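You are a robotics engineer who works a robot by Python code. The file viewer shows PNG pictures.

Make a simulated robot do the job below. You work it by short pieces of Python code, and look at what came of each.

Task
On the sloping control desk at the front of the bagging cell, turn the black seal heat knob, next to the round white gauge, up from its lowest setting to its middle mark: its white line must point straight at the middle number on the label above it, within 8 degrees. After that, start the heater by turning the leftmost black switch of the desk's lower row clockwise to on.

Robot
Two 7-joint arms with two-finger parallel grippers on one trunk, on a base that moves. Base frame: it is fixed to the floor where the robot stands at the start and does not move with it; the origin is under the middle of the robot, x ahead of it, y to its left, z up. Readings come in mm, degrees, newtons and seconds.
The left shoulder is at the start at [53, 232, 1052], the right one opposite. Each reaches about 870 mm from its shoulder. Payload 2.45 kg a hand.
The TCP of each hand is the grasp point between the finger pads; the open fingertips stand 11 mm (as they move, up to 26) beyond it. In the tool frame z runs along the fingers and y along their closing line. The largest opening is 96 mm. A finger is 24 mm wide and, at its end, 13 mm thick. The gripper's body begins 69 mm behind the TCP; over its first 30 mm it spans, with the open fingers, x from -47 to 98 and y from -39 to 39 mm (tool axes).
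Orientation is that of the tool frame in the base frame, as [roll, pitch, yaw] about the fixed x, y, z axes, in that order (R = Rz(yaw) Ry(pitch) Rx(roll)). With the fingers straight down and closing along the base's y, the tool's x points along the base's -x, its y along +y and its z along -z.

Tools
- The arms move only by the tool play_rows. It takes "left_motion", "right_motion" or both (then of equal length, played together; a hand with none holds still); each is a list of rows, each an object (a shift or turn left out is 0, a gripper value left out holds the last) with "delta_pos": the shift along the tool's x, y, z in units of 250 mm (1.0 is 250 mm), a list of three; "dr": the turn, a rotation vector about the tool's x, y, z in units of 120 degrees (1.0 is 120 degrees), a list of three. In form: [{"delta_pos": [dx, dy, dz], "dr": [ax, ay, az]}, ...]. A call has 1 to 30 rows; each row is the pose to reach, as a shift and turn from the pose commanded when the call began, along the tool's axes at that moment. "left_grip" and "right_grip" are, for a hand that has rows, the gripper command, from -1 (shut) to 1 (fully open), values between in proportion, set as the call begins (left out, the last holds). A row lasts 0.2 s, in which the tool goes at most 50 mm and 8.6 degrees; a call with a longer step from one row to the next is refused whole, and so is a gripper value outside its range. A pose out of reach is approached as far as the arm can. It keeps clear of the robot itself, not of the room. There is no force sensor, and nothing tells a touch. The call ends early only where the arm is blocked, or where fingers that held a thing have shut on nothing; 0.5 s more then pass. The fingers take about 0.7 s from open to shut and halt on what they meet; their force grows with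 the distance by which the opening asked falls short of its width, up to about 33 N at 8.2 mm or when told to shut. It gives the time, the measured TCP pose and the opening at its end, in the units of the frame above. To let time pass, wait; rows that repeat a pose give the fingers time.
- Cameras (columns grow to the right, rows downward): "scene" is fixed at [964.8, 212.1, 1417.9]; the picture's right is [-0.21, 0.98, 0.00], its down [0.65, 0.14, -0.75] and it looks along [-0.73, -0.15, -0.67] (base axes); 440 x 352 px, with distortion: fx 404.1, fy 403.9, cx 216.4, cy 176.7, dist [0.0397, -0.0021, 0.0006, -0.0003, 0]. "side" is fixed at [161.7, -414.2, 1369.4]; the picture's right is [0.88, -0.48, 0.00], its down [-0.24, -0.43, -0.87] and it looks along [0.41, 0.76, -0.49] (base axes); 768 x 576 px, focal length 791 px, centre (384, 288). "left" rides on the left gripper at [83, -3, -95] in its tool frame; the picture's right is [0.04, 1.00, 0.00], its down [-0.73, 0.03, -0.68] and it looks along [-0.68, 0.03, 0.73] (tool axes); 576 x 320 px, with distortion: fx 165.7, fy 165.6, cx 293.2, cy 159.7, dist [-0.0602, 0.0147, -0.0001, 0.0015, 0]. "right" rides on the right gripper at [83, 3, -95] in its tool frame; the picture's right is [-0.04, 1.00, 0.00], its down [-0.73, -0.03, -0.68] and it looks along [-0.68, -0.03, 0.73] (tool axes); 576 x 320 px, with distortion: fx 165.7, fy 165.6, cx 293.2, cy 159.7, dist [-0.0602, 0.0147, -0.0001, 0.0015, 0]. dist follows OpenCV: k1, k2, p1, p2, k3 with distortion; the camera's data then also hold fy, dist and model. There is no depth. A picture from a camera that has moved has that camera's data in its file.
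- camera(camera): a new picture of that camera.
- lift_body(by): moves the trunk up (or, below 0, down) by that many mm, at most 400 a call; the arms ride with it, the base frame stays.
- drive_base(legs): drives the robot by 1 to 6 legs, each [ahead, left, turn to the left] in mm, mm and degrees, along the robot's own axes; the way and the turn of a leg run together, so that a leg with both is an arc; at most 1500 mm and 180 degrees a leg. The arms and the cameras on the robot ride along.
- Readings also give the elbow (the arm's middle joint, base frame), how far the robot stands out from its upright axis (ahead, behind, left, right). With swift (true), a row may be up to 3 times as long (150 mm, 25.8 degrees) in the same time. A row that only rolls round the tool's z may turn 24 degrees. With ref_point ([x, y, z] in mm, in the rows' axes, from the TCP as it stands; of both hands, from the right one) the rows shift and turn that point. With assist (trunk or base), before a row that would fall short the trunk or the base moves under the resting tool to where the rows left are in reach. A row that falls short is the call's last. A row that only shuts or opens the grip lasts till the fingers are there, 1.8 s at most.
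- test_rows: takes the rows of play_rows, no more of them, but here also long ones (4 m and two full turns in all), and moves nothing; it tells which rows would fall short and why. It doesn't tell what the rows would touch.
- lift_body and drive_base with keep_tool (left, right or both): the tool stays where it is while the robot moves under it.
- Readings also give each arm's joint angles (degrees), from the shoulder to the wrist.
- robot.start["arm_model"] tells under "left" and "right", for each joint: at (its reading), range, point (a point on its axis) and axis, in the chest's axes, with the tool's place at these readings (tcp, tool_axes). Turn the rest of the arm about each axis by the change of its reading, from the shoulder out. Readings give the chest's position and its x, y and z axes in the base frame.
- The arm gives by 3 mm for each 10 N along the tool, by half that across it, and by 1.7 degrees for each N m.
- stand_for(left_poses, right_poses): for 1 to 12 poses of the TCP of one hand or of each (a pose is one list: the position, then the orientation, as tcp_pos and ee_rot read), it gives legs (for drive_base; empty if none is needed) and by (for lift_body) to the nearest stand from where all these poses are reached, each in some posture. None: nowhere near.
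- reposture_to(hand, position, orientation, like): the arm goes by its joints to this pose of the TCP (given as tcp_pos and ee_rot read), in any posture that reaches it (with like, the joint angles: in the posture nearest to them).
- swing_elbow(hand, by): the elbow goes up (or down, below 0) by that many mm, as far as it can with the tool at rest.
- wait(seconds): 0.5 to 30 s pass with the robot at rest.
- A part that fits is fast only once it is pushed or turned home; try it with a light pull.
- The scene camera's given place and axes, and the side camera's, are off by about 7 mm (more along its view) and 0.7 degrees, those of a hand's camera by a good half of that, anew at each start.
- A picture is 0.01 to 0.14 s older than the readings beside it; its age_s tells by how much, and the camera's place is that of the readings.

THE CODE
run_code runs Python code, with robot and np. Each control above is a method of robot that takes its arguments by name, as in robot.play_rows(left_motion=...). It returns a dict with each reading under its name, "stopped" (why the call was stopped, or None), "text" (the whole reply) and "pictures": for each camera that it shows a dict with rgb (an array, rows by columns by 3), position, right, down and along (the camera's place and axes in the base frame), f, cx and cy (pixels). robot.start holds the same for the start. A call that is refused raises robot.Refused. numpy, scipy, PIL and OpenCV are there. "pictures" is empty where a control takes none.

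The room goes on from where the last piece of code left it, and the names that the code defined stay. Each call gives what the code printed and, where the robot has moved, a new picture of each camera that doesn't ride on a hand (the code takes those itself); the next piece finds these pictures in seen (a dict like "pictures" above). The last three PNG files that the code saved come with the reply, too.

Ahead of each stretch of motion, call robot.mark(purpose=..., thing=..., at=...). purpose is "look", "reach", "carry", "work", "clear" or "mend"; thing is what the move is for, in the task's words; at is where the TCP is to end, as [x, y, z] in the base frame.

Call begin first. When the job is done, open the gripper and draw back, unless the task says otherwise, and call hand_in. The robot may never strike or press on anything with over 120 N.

Request:
begin()

```text
The code runs in /workdir/runs/start0.
t: 0.0
left_tcp_pos: [489.1, 301.4, 1091.8]
left_ee_rot: [180.0, 0.1, -179.8]
left_finger_gap: 95.7
left_joint angles: [-18.1, 139.0, 40.0, 92.2, 132.0, -89.7, 30.8]
left_elbow: [197.7, 441.4, 1284.3]
right_tcp_pos: [513.0, -93.7, 1064.5]
right_ee_rot: [-179.9, 0.0, 179.9]
right_finger_gap: 96.0
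right_joint angles: [120.9, 25.6, -83.5, 86.0, -71.0, 106.6, -115.7]
right_elbow: [350.6, -354.4, 1174.2]
trunk travel left (down, up): [-222.0, 345.0]
robot x, y, heading: [0.6, 2.7, 0.1]
stands out: [564.0, 305.0, 526.0, 423.0]
chest position: [39.6, 1.4, 1054.4]
chest axes: [[0.9865, -0.0002, -0.1638], [0.0, 1.0, -0.0011], [0.1638, 0.0011, 0.9865]]
at 0 s; pictures: scene, side
```

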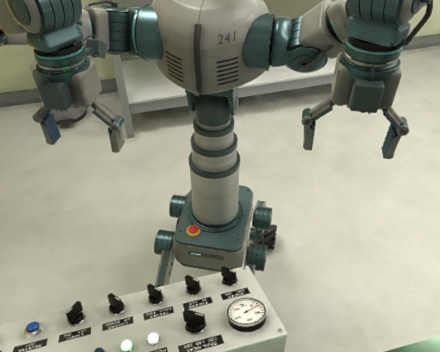

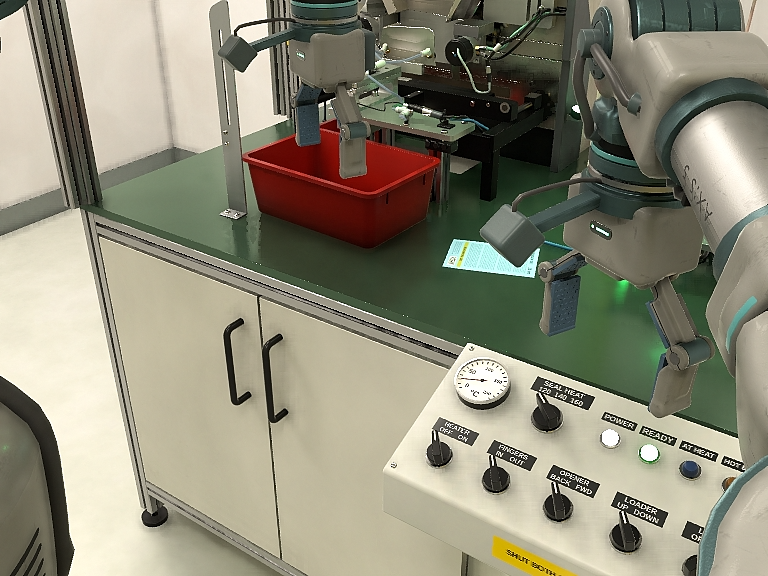

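```python
from PIL import Image
import cv2, json
print(robot.start.keys())
P={}
for c in ['scene','side','left','right']:
    r=robot.camera(camera=c)
    P[c]=r['pictures'][c]
    print(c,{k:v for k,v in P[c].items() if k!='rgb'})
def save(img,name,s=1,box=None):
    im=Image.fromarray(np.asarray(img).astype(np.uint8))
    if box: im=im.crop(box)
    im=im.resize((int(im.width*s),int(im.height*s)),Image.LANCZOS)
    im.save(name)
save(P['side']['rgb'],'a.png',4,(380,330,680,560))
save(P['right']['rgb'],'b.png',2)
save(P['scene']['rgb'],'c.png',6,(120,250,300,352))
print(robot.start['arm_model'])
```

```text
dict_keys(['stopped', 'text', 't', 'left_tcp_pos', 'left_ee_rot', 'left_finger_gap', 'left_joint angles', 'left_elbow', 'right_tcp_pos', 'right_ee_rot', 'right_finger_gap', 'right_joint angles', 'right_elbow', 'trunk travel left (down, up)', 'robot x, y, heading', 'stands out', 'chest position', 'chest axes', 'pictures', 'arm_model'])
scene {'position': array([ 964.8,  212.1, 1417.9]), 'right': array([-0.2064,  0.9785,  0.    ]), 'down': array([ 0.6511,  0.1373, -0.7465]), 'along': array([-0.7304, -0.1541, -0.6654]), 'f': 404.1, 'cx': 216.4, 'cy': 176.7, 'fy': 403.9, 'dist': array([ 0.0397, -0.0021,  0.0006, -0.0003,  0.    ]), 'model': 'radial', 'age_s': 0.08}
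side {'position': array([ 161.7, -414.2, 1369.4]), 'right': array([ 0.8788, -0.4772,  0.    ]), 'down': array([-0.2358, -0.4342, -0.8694]), 'along': array([ 0.4149,  0.764 , -0.4941]), 'f': 791.3, 'cx': 384.0, 'cy': 288.0, 'age_s': 0.088}
left {'position': array([ 406.5,  298.4, 1187.4]), 'right': array([-0.0419,  0.9992,  0.    ]), 'down': array([0.7333, 0.0308, 0.6793]), 'along': array([ 0.6786,  0.0285, -0.7339]), 'f': 165.7, 'cx': 293.2, 'cy': 159.7, 'fy': 165.6, 'dist': array([-0.0602,  0.0147, -0.0001,  0.0015,  0.    ]), 'model': 'radial', 'age_s': 0.035}
right {'position': array([ 431.2,  -90.3, 1161.6]), 'right': array([ 3.980e-02,  9.992e-01, -9.000e-04]), 'down': array([ 0.7346, -0.0286,  0.6779]), 'along': array([ 0.6773, -0.0277, -0.7352]), 'f': 165.7, 'cx': 293.2, 'cy': 159.7, 'fy': 165.6, 'dist': array([-0.0602,  0.0147, -0.0001,  0.0015,  0.    ]), 'model': 'radial', 'age_s': 0.036}
{'left': {'at': [-18.14, 139.03, 40.03, 92.21, 132.02, -89.65, 30.76], 'range': [[-66.0, 170.0], [-23.0, 147.0], [-147.0, 147.0], [2.0, 144.0], [-164.0, 164.0], [-115.0, 115.0], [-172.0, 172.0]], 'point': [[14.7, 160.3, 0.8], [14.7, 231.2, 0.9], [38.5, 298.7, 74.9], [120.3, 441.3, 252.8], [214.3, 408.8, 288.9], [397.2, 298.9, 318.7], [406.4, 298.9, 264.4]], 'axis': [[0.0002, -1.0, -0.0011], [0.9518, 0.0005, -0.3067], [-0.2314, -0.6549, -0.7194], [0.4581, 0.5789, -0.6745], [-0.8487, 0.5105, -0.1382], [-0.503, -0.8599, -0.0872], [-0.1685, -0.0014, 0.9857]], 'slides': [False, False, False, False, False, False, False], 'tcp': [432.0, 299.1, 115.0], 'tool_axes': [[-0.9857, -0.001, -0.1685], [-0.0012, 1.0, 0.0012], [0.1685, 0.0014, -0.9857]]}, 'right': {'at': [120.92, 25.63, -83.46, 85.98, -70.96, 106.63, -115.67], 'range': [[-66.0, 170.0], [-23.0, 147.0], [-147.0, 147.0], [2.0, 144.0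], [-164.0, 164.0], [-115.0, 115.0], [-172.0, 172.0]], 'point': [[14.8, -162.6, 0.4], [14.8, -233.5, 0.4], [94.2, -278.1, 48.4], [288.9, -354.9, 170.3], [348.3, -282.5, 219.5], [426.2, -96.6, 295.6], [435.4, -96.5, 241.3]], 'axis': [[0.0002, -1.0, -0.0011], [0.518, 0.001, -0.8554], [0.7713, -0.433, 0.4666], [-0.5568, -0.1037, 0.8241], [0.3618, 0.8629, 0.353], [-0.8885, 0.4338, -0.1498], [0.1671, 0.0016, -0.9859]], 'slides': [False, False, False, False, False, False, False], 'tcp': [460.7, -96.3, 91.9], 'tool_axes': [[-0.9859, 0.0007, -0.1671], [0.0004, 1.0, 0.0017], [0.1671, 0.0016, -0.9859]]}}
at 0 s; pictures: a.png, b.png, c.png
```

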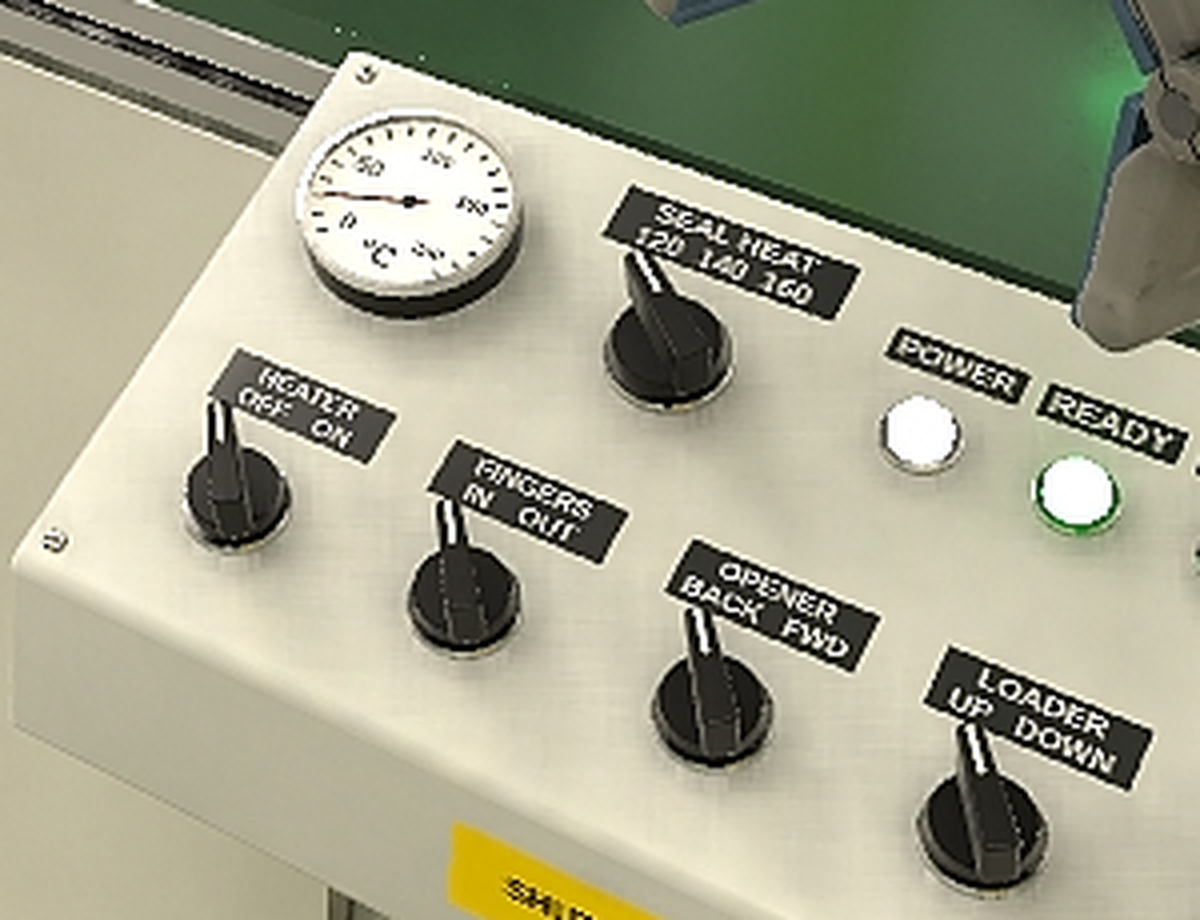

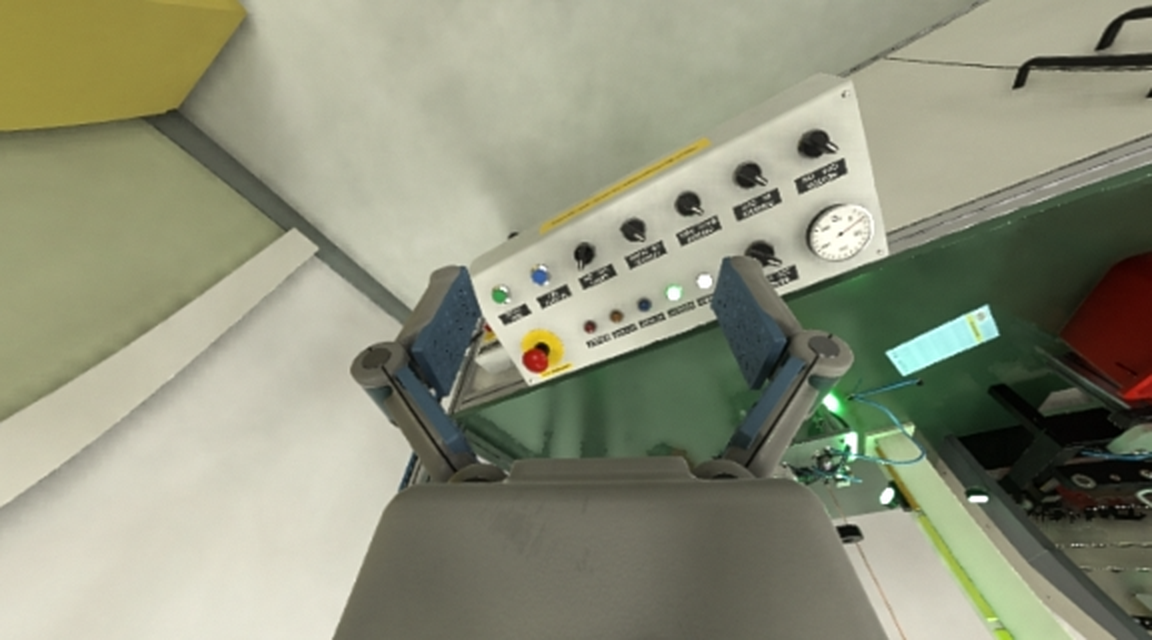

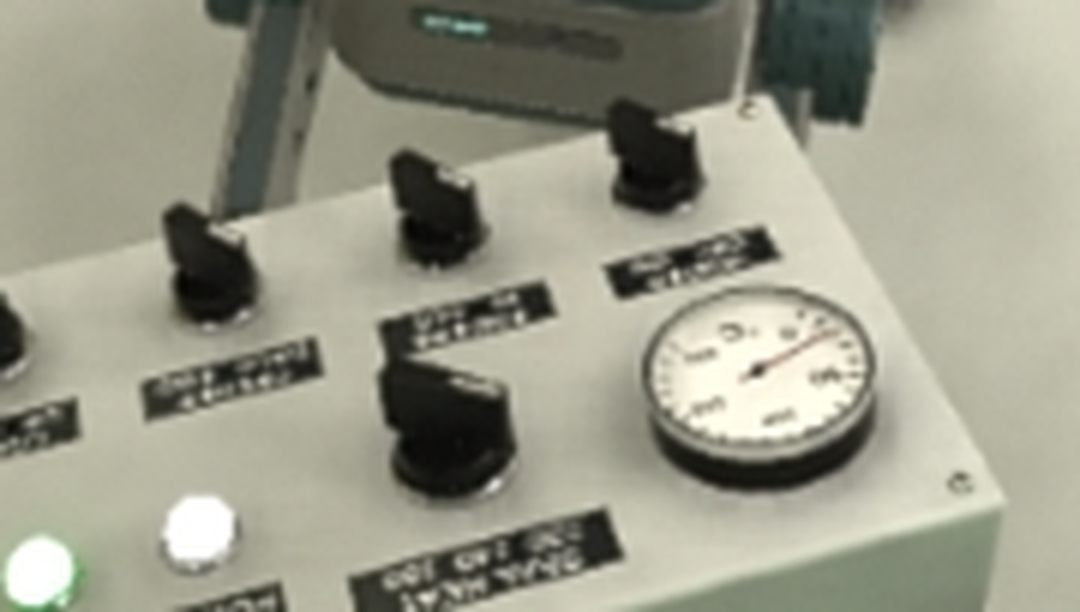

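```python
save(P['right']['rgb'],'a.png',8,(320,25,460,155))
save(P['left']['rgb'],'b.png',2)
save(P['side']['rgb'],'c.png',8,(380,335,600,505))
```

```text
at 0 s; pictures: a.png, b.png, c.png
```

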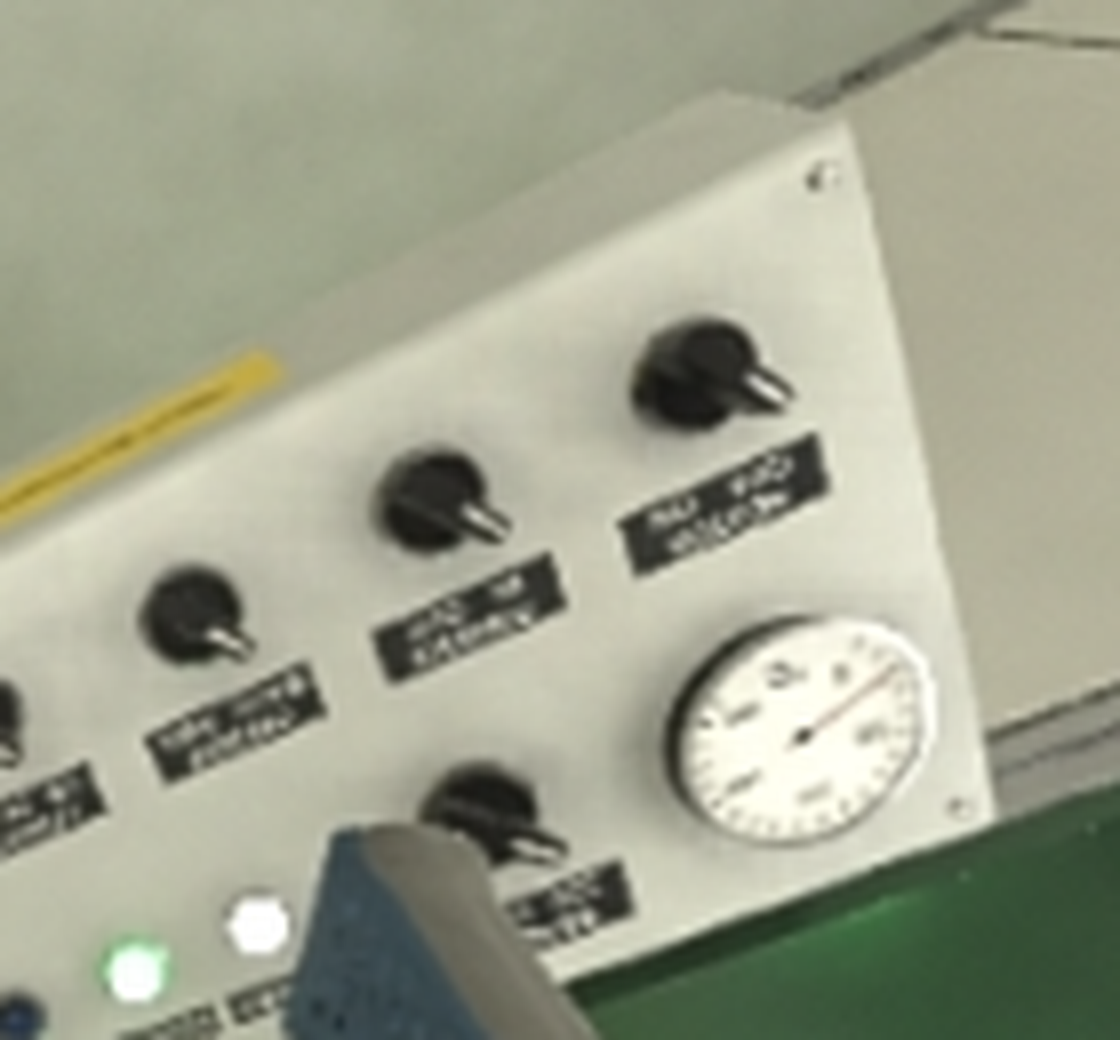

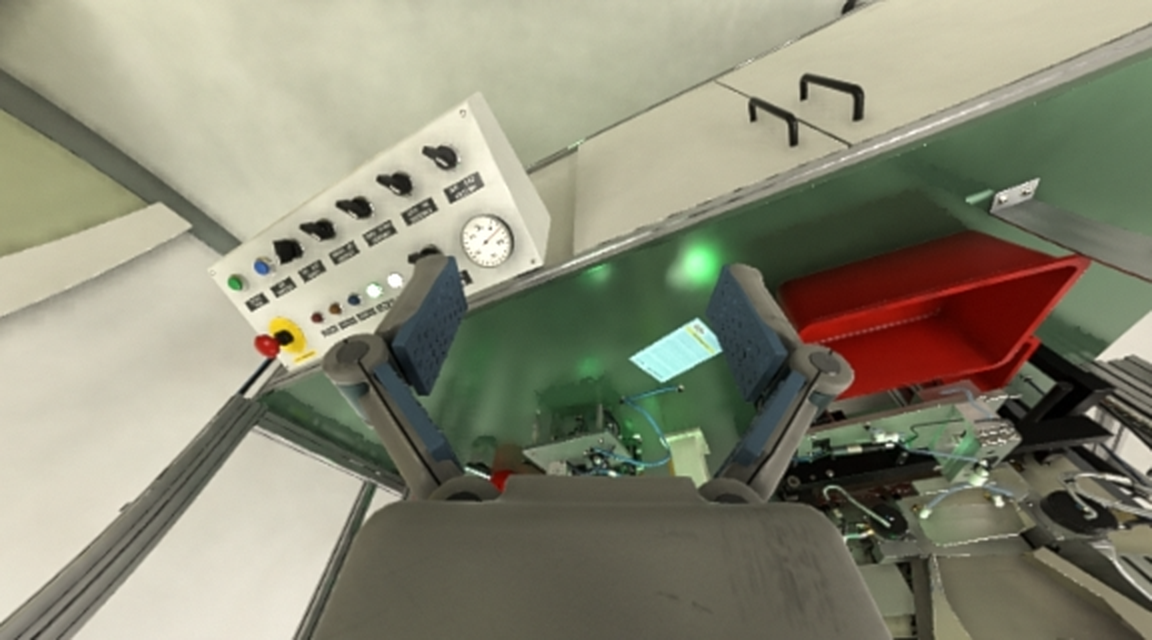

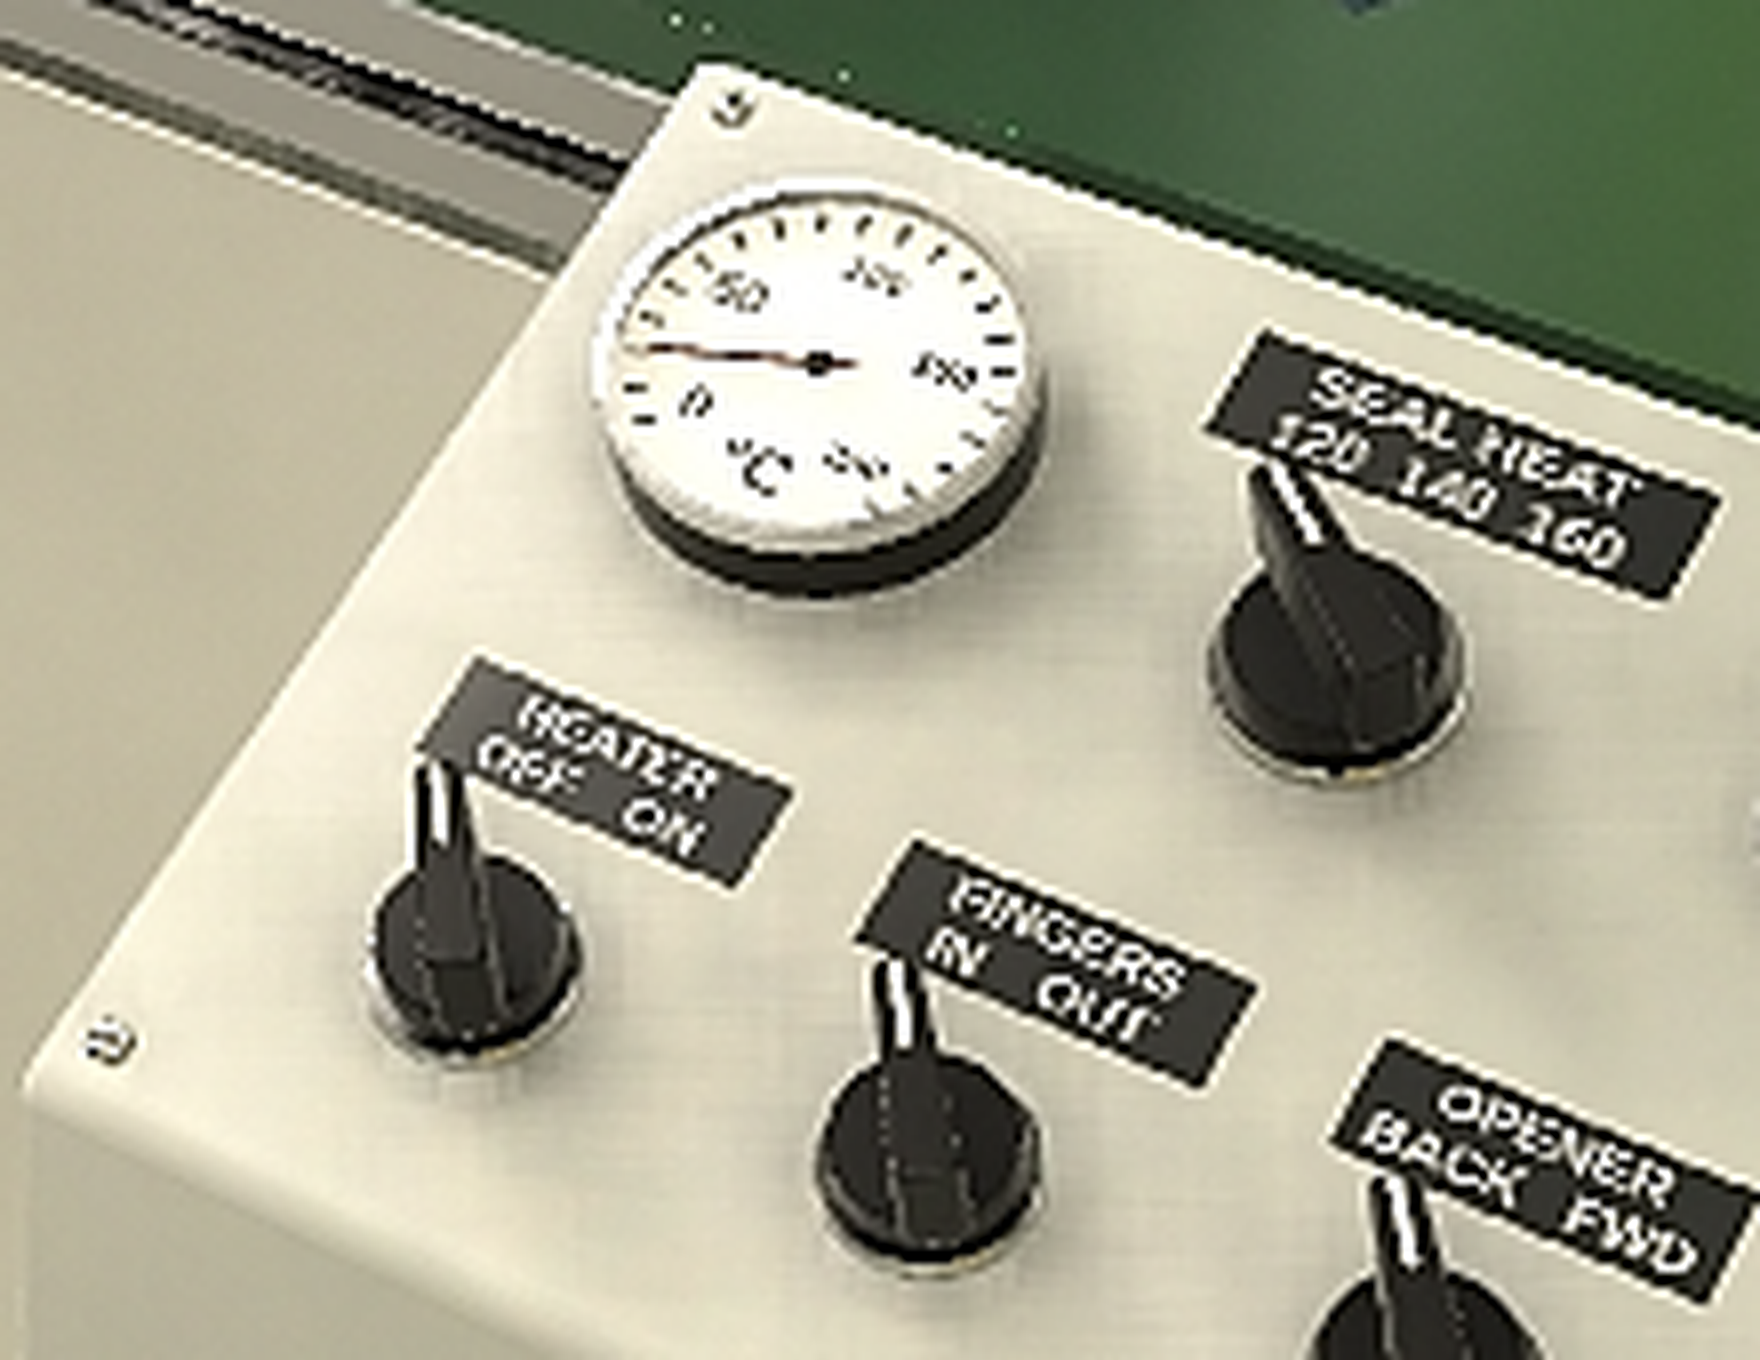

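```python
save(P['left']['rgb'],'a.png',8,(95,35,285,195))
save(P['scene']['rgb'],'b.png',8,(100,255,300,352))
save(P['right']['rgb'],'c.png',8,(225,70,385,200))
```

```text
at 0 s; pictures: a.png, b.png, c.png
```

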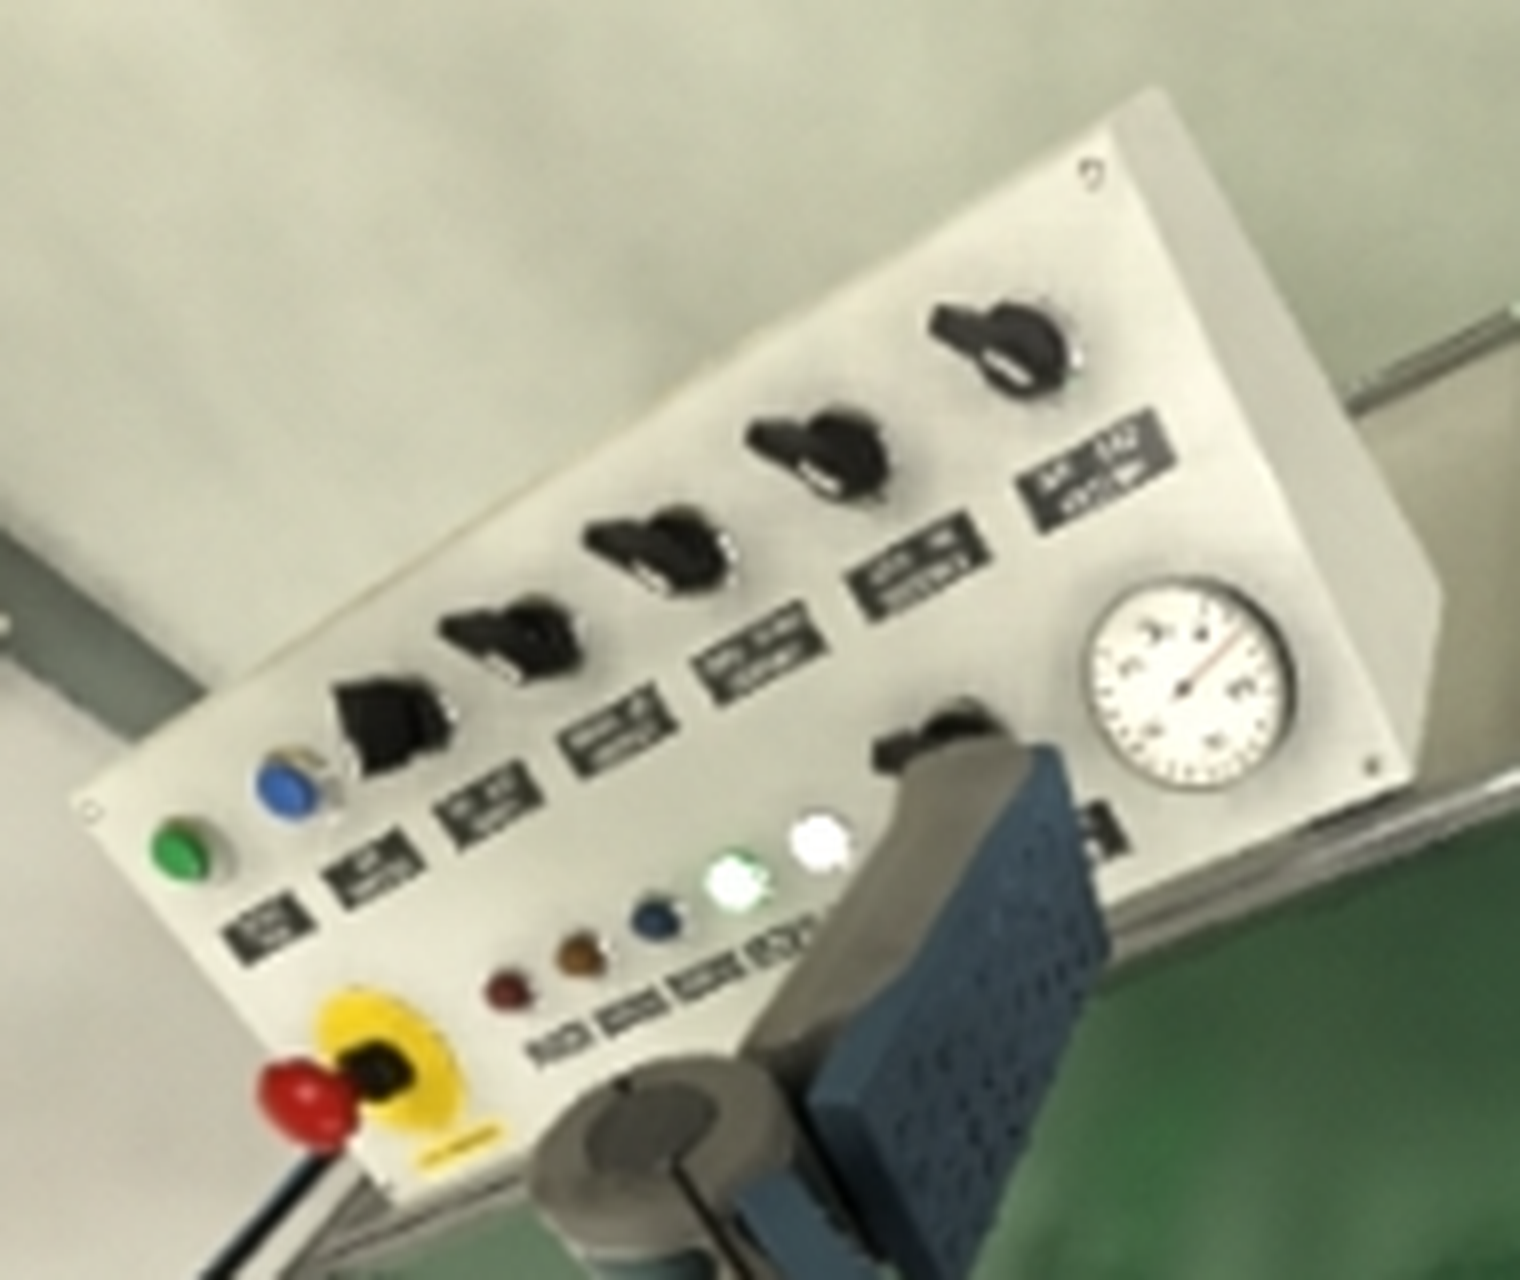

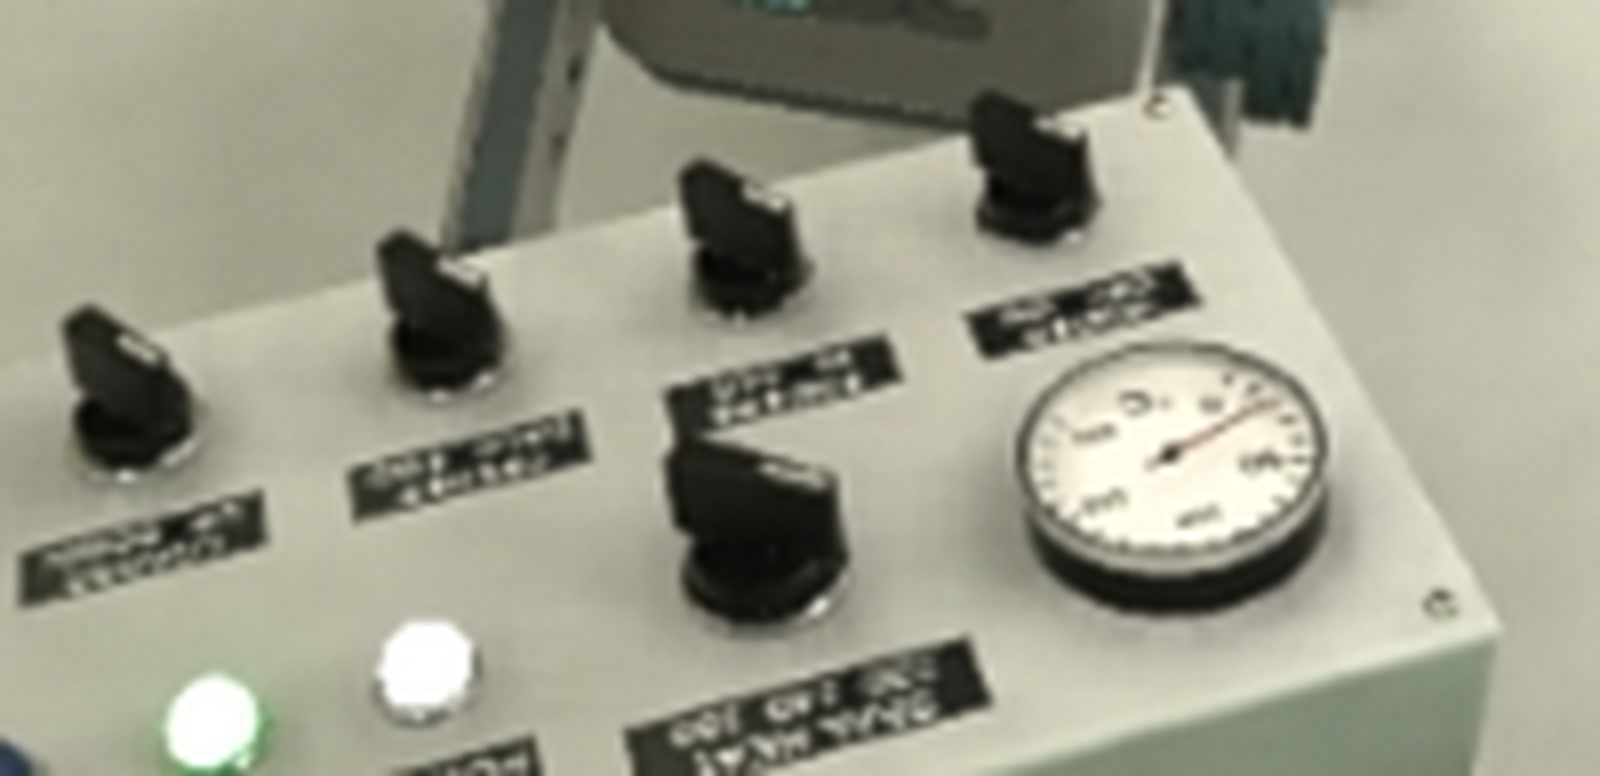

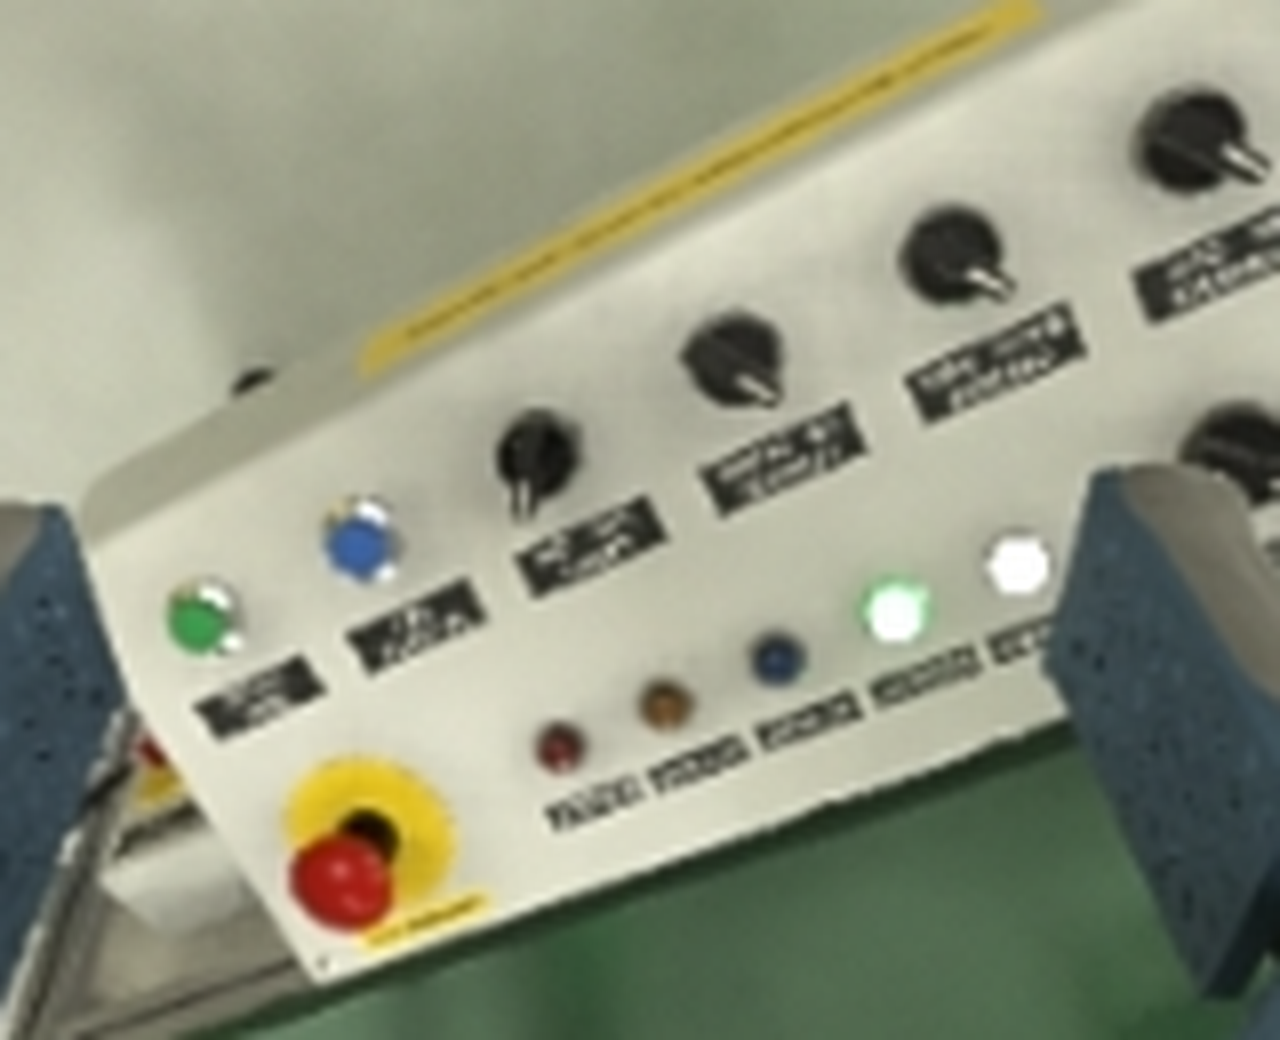

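```python
from scipy.spatial.transform import Rotation as Rot
from scipy.optimize import least_squares
np.set_printoptions(precision=3,suppress=True)
obs={}
def add(cam,o,s,d):
    for k,v in d.items(): obs.setdefault(cam,{})[k]=np.array(o)+np.array(v)/s
add('side',(380,335),8,dict(sTL=(732,108),sBL=(108,1042),g=(818,363),hTL=(478,657),hTR=(795,792),hBR=(737,890),hBL=(417,750),fTL=(915,840),fTR=(1260,990),fBR=(1205,1090),fBL=(855,938),oTL=(1386,1038),oBR=(1707,1305),oBL=(1330,1140),kTL=(1265,328),kTR=(1722,492),kBR=(1668,602),kBL=(1205,430)))
add('side',(380,330),4,dict(lTL=(952,647),lTR=(1153,735),lBR=(1131,791),lBL=(924,700),oTR=(882,617),pw=(920,430),rd=(1077,492)))
add('scene',(100,255),8,dict(sTL=(1441,604),sBL=(1160,106),g=(1169,455),hBR=(962,315),hBL=(1180,261),hTL=(1203,303),hTR=(985,361),fBR=(664,389),fBL=(888,335),fTL=(903,379),oBR=(346,467),oBL=(582,410),oTL=(594,459),oTR=(354,522),lBR=(20,553),lBL=(263,490),lTL=(269,542),lTR=(19,607),kBR=(625,729),kBL=(971,636),kTL=(994,704),pw=(427,665),rd=(212,720)))
add('right',(320,25),8,dict(sTL=(960,806),sBL=(823,177),g=(803,738),hBR=(615,523),hBL=(817,432),hTL=(831,489),hTR=(637,578),fBR=(371,630),fBL=(552,551),fTL=(568,604),fTR=(391,686),oBR=(143,737),oBL=(309,661),oTL=(327,712),oTR=(165,786),kBL=(622,860),kTL=(636,914),pw=(259,926),rd=(136,971)))
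add('right',(225,70),8,dict(lBR=(698,468),lBL=(851,402),lTL=(869,451),lTR=(721,517),sTR=(323,964),aBR=(513,554),aBL=(649,494),aTL=(668,540),aTR=(535,599),bBR=(345,632),bBL=(470,577),bTL=(489,621),bTR=(368,677),cBR=(195,705),cBL=(307,655),cTL=(328,697),cTR=(218,745)))
add('left',(95,35),8,dict(sTL=(1372,767),sBL=(1092,173),g=(1185,688),sTR=(386,1187),hBR=(1014,481),hBL=(1153,407),hTL=(1180,459),hTR=(1041,535),fBR=(842,573),fBL=(969,510),fTL=(994,559),fTR=(868,625),oBR=(688,660),oBL=(806,600),oTL=(831,648),oTR=(716,708),lBR=(555,737),lBL=(657,681),lTL=(680,726),lTR=(582,780),aBR=(429,805),aBL=(526,759),aTL=(548,800),aTR=(456,850),bBR=(321,875),bBL=(403,827),bTL=(428,868),bTR=(346,912),cBR=(219,933),cBL=(294,890),cTL=(318,928),cTR=(244,970),kBL=(1108,799),kTL=(1131,846),pw=(819,841),rd=(733,881)))
def camRt(p,corr=None):
    R=np.array([p['right'],p['down'],p['along']]).T
    U,_,Vt=np.linalg.svd(R);R=U@Vt
    t=np.array(p['position'],float)
    if corr is not None:
        t=t+R@corr[:3]; R=R@Rot.from_rotvec(np.radians(corr[3:])).as_matrix()
    return R,t
def proj(p,X,corr=None):
    R,t=camRt(p,corr)
    c=(np.atleast_2d(X)-t)@R
    x=c[:,0]/c[:,2];y=c[:,1]/c[:,2]
    if 'dist' in p:
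        k1,k2,p1,p2,k3=p['dist'];r2=x*x+y*y
        f=1+k1*r2+k2*r2**2+k3*r2**3
        x,y=x*f+2*p1*x*y+p2*(r2+2*x*x),y*f+p1*(r2+2*y*y)+2*p2*x*y
    return np.stack([p['f']*x+p['cx'],p.get('fy',p['f'])*y+p['cy']],1)
def ray(p,uv,corr=None):
    R,t=camRt(p,corr)
    K=np.array([[p['f'],0,p['cx']],[0,p.get('fy',p['f']),p['cy']],[0,0,1]])
    n=cv2.undistortPointsIter(np.array([[uv]],float),K,np.array(p.get('dist',np.zeros(5)),float),None,None,(3,100,1e-10))[0,0]
    d=R@np.array([n[0],n[1],1]);return t,d/np.linalg.norm(d)
def tri(rs):
    A=sum(np.eye(3)-np.outer(d,d) for t,d in rs);b=sum((np.eye(3)-np.outer(d,d))@t for t,d in rs)
    return np.linalg.solve(A,b)
names=sorted({k for c in obs for k in obs[c]})
X0={k:tri([ray(P[c],obs[c][k]) for c in obs if k in obs[c]]) for k in names}
cams=list(obs)
plan=[k for k in names if k not in('g','pw','rd') and k[0]!='s']
def desk(a):
    R=Rot.from_euler('ZY',[a[0],-a[1]],degrees=True).as_matrix()
    return R  # x up-slope, y left, z normal
def res(v):
    C=v[:24].reshape(4,6);a=v[24:27];X=dict(zip(names,v[27:].reshape(-1,3)))
    r=[]
    for i,c in enumerate(cams):
        ks=list(obs[c]);r+=list(((proj(P[c],np.array([X[k] for k in ks]),C[i])-np.array([obs[c][k] for k in ks]))/0.35).ravel())
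        s=1 if c in('side','scene') else 0.55
        r+=list(C[i]/(s*np.array([4,4,6,.4,.4,.4])))
    n=desk(a)[:,2]
    r+=[(X[k]@n-a[2])/0.3 for k in plan]
    return np.array(r)
v0=np.r_[np.zeros(24),20,20,600,np.array([X0[k] for k in names]).ravel()]
s=least_squares(res,v0);v=s.x
C=dict(zip(cams,v[:24].reshape(4,6)));X=dict(zip(names,v[27:].reshape(-1,3)));a=v[24:27]
print(s.cost*2,len(s.fun)-len(v),a);print(C)
cov=np.linalg.inv(s.jac.T@s.jac);print(np.sqrt(np.diag(cov))[24:33])
D=desk(a)
for k in names: print(k,X0[k],X[k],(X[k]-X['sBL'])@D)
```

```text
Traceback (most recent call last):
  File "code4", line 39, in <module>
    X0={k:tri([ray(P[c],obs[c][k]) for c in obs if k in obs[c]]) for k in names}
          ~~~^^^^^^^^^^^^^^^^^^^^^^^^^^^^^^^^^^^^^^^^^^^^^^^^^^^
  File "code4", line 37, in tri
    return np.linalg.solve(A,b)
           ~~~~~~~~~~~~~~~^^^^^
numpy.linalg.LinAlgError: Singular matrix
at 0 s; pictures: none, as the robot has not moved
```

```python
X0={k:tri([ray(P[c],obs[c][k]) for c in obs if k in obs[c]]) for k in names if k!='kTR'}
X0['kTR']=X0['kBR']+X0['kTL']-X0['kBL']
cams=list(obs)
plan=[k for k in names if k not in('g','pw','rd') and k[0]!='s']
def desk(a):
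    R=Rot.from_euler('ZY',[a[0],-a[1]],degrees=True).as_matrix()
    return R  # x up-slope, y left, z normal
def res(v):
    C=v[:24].reshape(4,6);a=v[24:27];X=dict(zip(names,v[27:].reshape(-1,3)))
    r=[]
    for i,c in enumerate(cams):
        ks=list(obs[c]);r+=list(((proj(P[c],np.array([X[k] for k in ks]),C[i])-np.array([obs[c][k] for k in ks]))/0.35).ravel())
        s=1 if c in('side','scene') else 0.55
        r+=list(C[i]/(s*np.array([4,4,6,.4,.4,.4])))
    D=desk(a);n=D[:,2]
    r+=[(X[k]@n-a[2])/0.3 for k in plan]
    for e in 'TB':
        u=np.array([X[l+e+s]@D[:,0] for l in 'hfolabc' for s in 'LR']);r+=list((u-u.mean())/0.3)
    return np.array(r)
v0=np.r_[np.zeros(24),20,20,600,np.array([X0[k] for k in names]).ravel()]
s=least_squares(res,v0);v=s.x
C=dict(zip(cams,v[:24].reshape(4,6)));X=dict(zip(names,v[27:].reshape(-1,3)));a=v[24:27]
print(s.cost*2,len(s.fun)-len(v),a);print(C)
cov=np.linalg.inv(s.jac.T@s.jac);print(np.sqrt(np.diag(cov))[24:33])
D=desk(a)
for k in names: print(k,X0[k],X[k],(X[k]-X['sBL'])@D)
```

```text
83.4260124719141 183 [ 27.099  20.271 545.647]
{'side': array([-1.086, -1.482,  7.742,  0.138, -0.046, -0.03 ]), 'scene': array([  0.984,  -7.995, -15.124,   0.463,  -0.057,   0.461]), 'right': array([-0.541, -1.715, -0.571,  0.09 , -0.114, -0.018]), 'left': array([-0.991, -0.433,  5.408,  0.13 ,  0.345,  0.018])}
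[0.15  0.274 5.32  2.518 2.023 3.016 2.646 2.205 3.018]
aBL [667.363 -66.801 799.162] [670.708 -67.118 790.821] [  59.064 -292.432   -0.418]
aBR [ 686.845 -111.677  801.947] [ 694.052 -113.472  790.799] [  58.742 -344.331   -0.322]
aTL [680.284 -60.891 806.134] [685.261 -61.348 796.646] [  75.7   -293.924   -0.352]
aTR [ 701.319 -104.97   808.68 ] [ 708.639 -107.157  796.682] [  75.66  -345.354   -0.299]
bBL [ 696.104 -126.628  802.355] [ 702.323 -129.104  790.862] [  58.992 -362.015   -0.347]
bBR [ 718.695 -172.038  802.727] [ 726.075 -175.624  790.818] [  58.932 -414.248   -0.372]
bTL [ 710.369 -121.008  808.344] [ 717.11  -123.486  796.685] [  75.757 -363.749   -0.331]
bTR [ 732.069 -165.018  809.978] [ 740.609 -169.417  796.701] [  75.76  -415.343   -0.316]
cBL [ 726.263 -186.465  804.259] [ 734.262 -191.412  790.886] [  59.046 -432.032   -0.342]
cBR [ 748.504 -231.331  804.75 ] [ 757.924 -237.766  790.848] [  58.986 -484.075   -0.36 ]
cTL [ 739.732 -180.196  811.172] [ 749.021 -185.755  796.74 ] [  75.817 -433.719   -0.295]
cTR [ 761.764 -224.248  811.982] [ 772.495 -231.653  796.721] [  75.801 -485.271   -0.309]
fBL [579.433 118.52  785.55 ] [575.745 118.522 790.826] [ 59.089 -83.913  -0.421]
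fBR [602.139  72.131 785.481] [598.978  72.468 790.741] [  58.781 -135.494   -0.398]
fTL [592.961 125.006 791.901] [589.743 125.3   796.767] [ 75.733 -84.256  -0.236]
fTR [612.679  75.912 797.923] [613.111  79.419 796.607] [  75.586 -135.744   -0.352]
g [618.348 187.11  824.772] [614.605 187.155 828.808] [134.028 -40.516  12.391]
hBL [547.321 180.406 785.479] [544.109 180.195 790.884] [ 59.045 -14.599  -0.343]
hBR [570.949 134.138 785.226] [567.505 134.216 790.761] [ 58.892 -66.188  -0.417]
hTL [560.879 187.342 791.504] [558.009 187.273 796.759] [ 75.712 -14.63   -0.236]
hTR [584.908 141.77  791.856] [581.421 141.817 796.688] [ 75.814 -65.76   -0.349]
kBL [662.269 153.817 820.238] [658.194 153.779 823.821] [154.439 -90.084  -0.464]
kBR [694.61   93.731 815.204] [689.478  91.843 823.774] [ 154.081 -159.472   -0.382]
kTL [677.51  160.956 827.419] [674.033 161.435 830.534] [173.262 -90.484  -0.26 ]
kTR [709.852 100.87  822.385] [705.767 100.656 830.655] [ 173.833 -159.046   -0.341]
lBL [642.801  -5.767 785.982] [639.042  -5.21  790.948] [  59.118 -222.895   -0.302]
lBR [665.916 -52.393 785.624] [662.416 -51.369 790.743] [  58.842 -274.635   -0.418]
lTL [656.691   0.683 792.396] [653.178   1.407 796.74 ] [  75.757 -223.444   -0.273]
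lTR [679.897 -45.09  792.081] [676.22  -44.071 796.46 ] [  75.468 -274.426   -0.465]
oBL [611.23   56.403 785.565] [607.365  56.701 790.863] [  59.09  -153.351   -0.382]
oBR [634.072   9.535 786.372] [630.606  10.53  790.9  ] [  58.782 -205.04    -0.229]
oTL [625.1    63.184 791.847] [621.387  63.649 796.691] [  75.789 -153.553   -0.337]
oTR [648.619  16.966 792.585] [644.966  17.689 796.797] [  75.876 -205.208   -0.256]
pw [686.551  48.571 816.015] [682.664  49.296 819.563] [ 128.751 -194.244    4.485]
rd [704.791  11.197 815.845] [701.192  11.848 819.388] [ 128.161 -236.021    4.516]
sBL [490.645 168.076 764.351] [488.046 167.907 770.749] [0. 0. 0.]
sTL [640.951 243.193 828.739] [637.393 243.455 832.1  ] [178.256  -0.777  -0.434]
sTR [ 852.23  -195.229  845.917] [ 863.675 -200.227  833.569] [ 178.138 -498.83     1.175]
at 0 s; pictures: none, as the robot has not moved
```

```python
O=X['sBL']-0.35*D[:,2]
def toD(x): return (np.asarray(x)-O)@D
def frD(x): return O+np.asarray(x,float)@D.T
def px(o,s,v): return np.array(o)+np.array(v)/s
def T(**k):
    org=dict(side=(380,335),scene=(100,255),right=(320,25),left=(95,35))
    return toD(tri([ray(P[c],px(org[c],8,v),C[c]) for c,v in k.items()]))
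kf=T(side=(1277,466),scene=(826,481),right=(560,855));kr=T(side=(1318,541),scene=(764,465),right=(515,843))
hf=T(side=(435,765),scene=(1080,133),right=(785,403),left=(1025,383));hr=T(side=(441,842),scene=(1040,122),right=(750,375),left=(985,352))
print(kf,kr,hf,hr)
def rect(p,corr,c,h,half=50,s=8):
    n=2*half*s
    g=(np.arange(n)+.5)/s-half
    V,U=np.meshgrid(c[1]-g,c[0]-g)
    pts=frD(np.stack([U.ravel(),V.ravel(),np.full(U.size,h)],1))
    uv=proj(p,pts,corr).reshape(n,n,2).astype(np.float32)-0.5
    im=cv2.remap(np.ascontiguousarray(p['rgb']).astype(np.uint8),uv[...,0],uv[...,1],cv2.INTER_CUBIC)
    for k in range(-half,half+1,10):
        for j in range(-half,half+1,10):
            cv2.circle(im,(int((k+half)*s),int((j+half)*s)),3 if k==j==0 else 1,(255,0,0),-1)
    return im
KC=np.array([124,-124.8]);HC=np.array([30,-40.3])
save(np.vstack([np.hstack([rect(P['side'],C['side'],c,h,s=6) for h in (1,8,27)]) for c in (KC,HC)]),'a.png')
save(np.vstack([np.hstack([rect(P['scene'],C['scene'],c,h,s=6) for h in (1,8,27)]) for c in (KC,HC)]),'b.png')
```

```text
[ 134.69  -112.147   28.583] [ 125.878 -122.546   28.89 ] [ 43.94  -32.11   29.373] [ 33.672 -38.54   28.782]
at 0 s; pictures: a.png, b.png
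```

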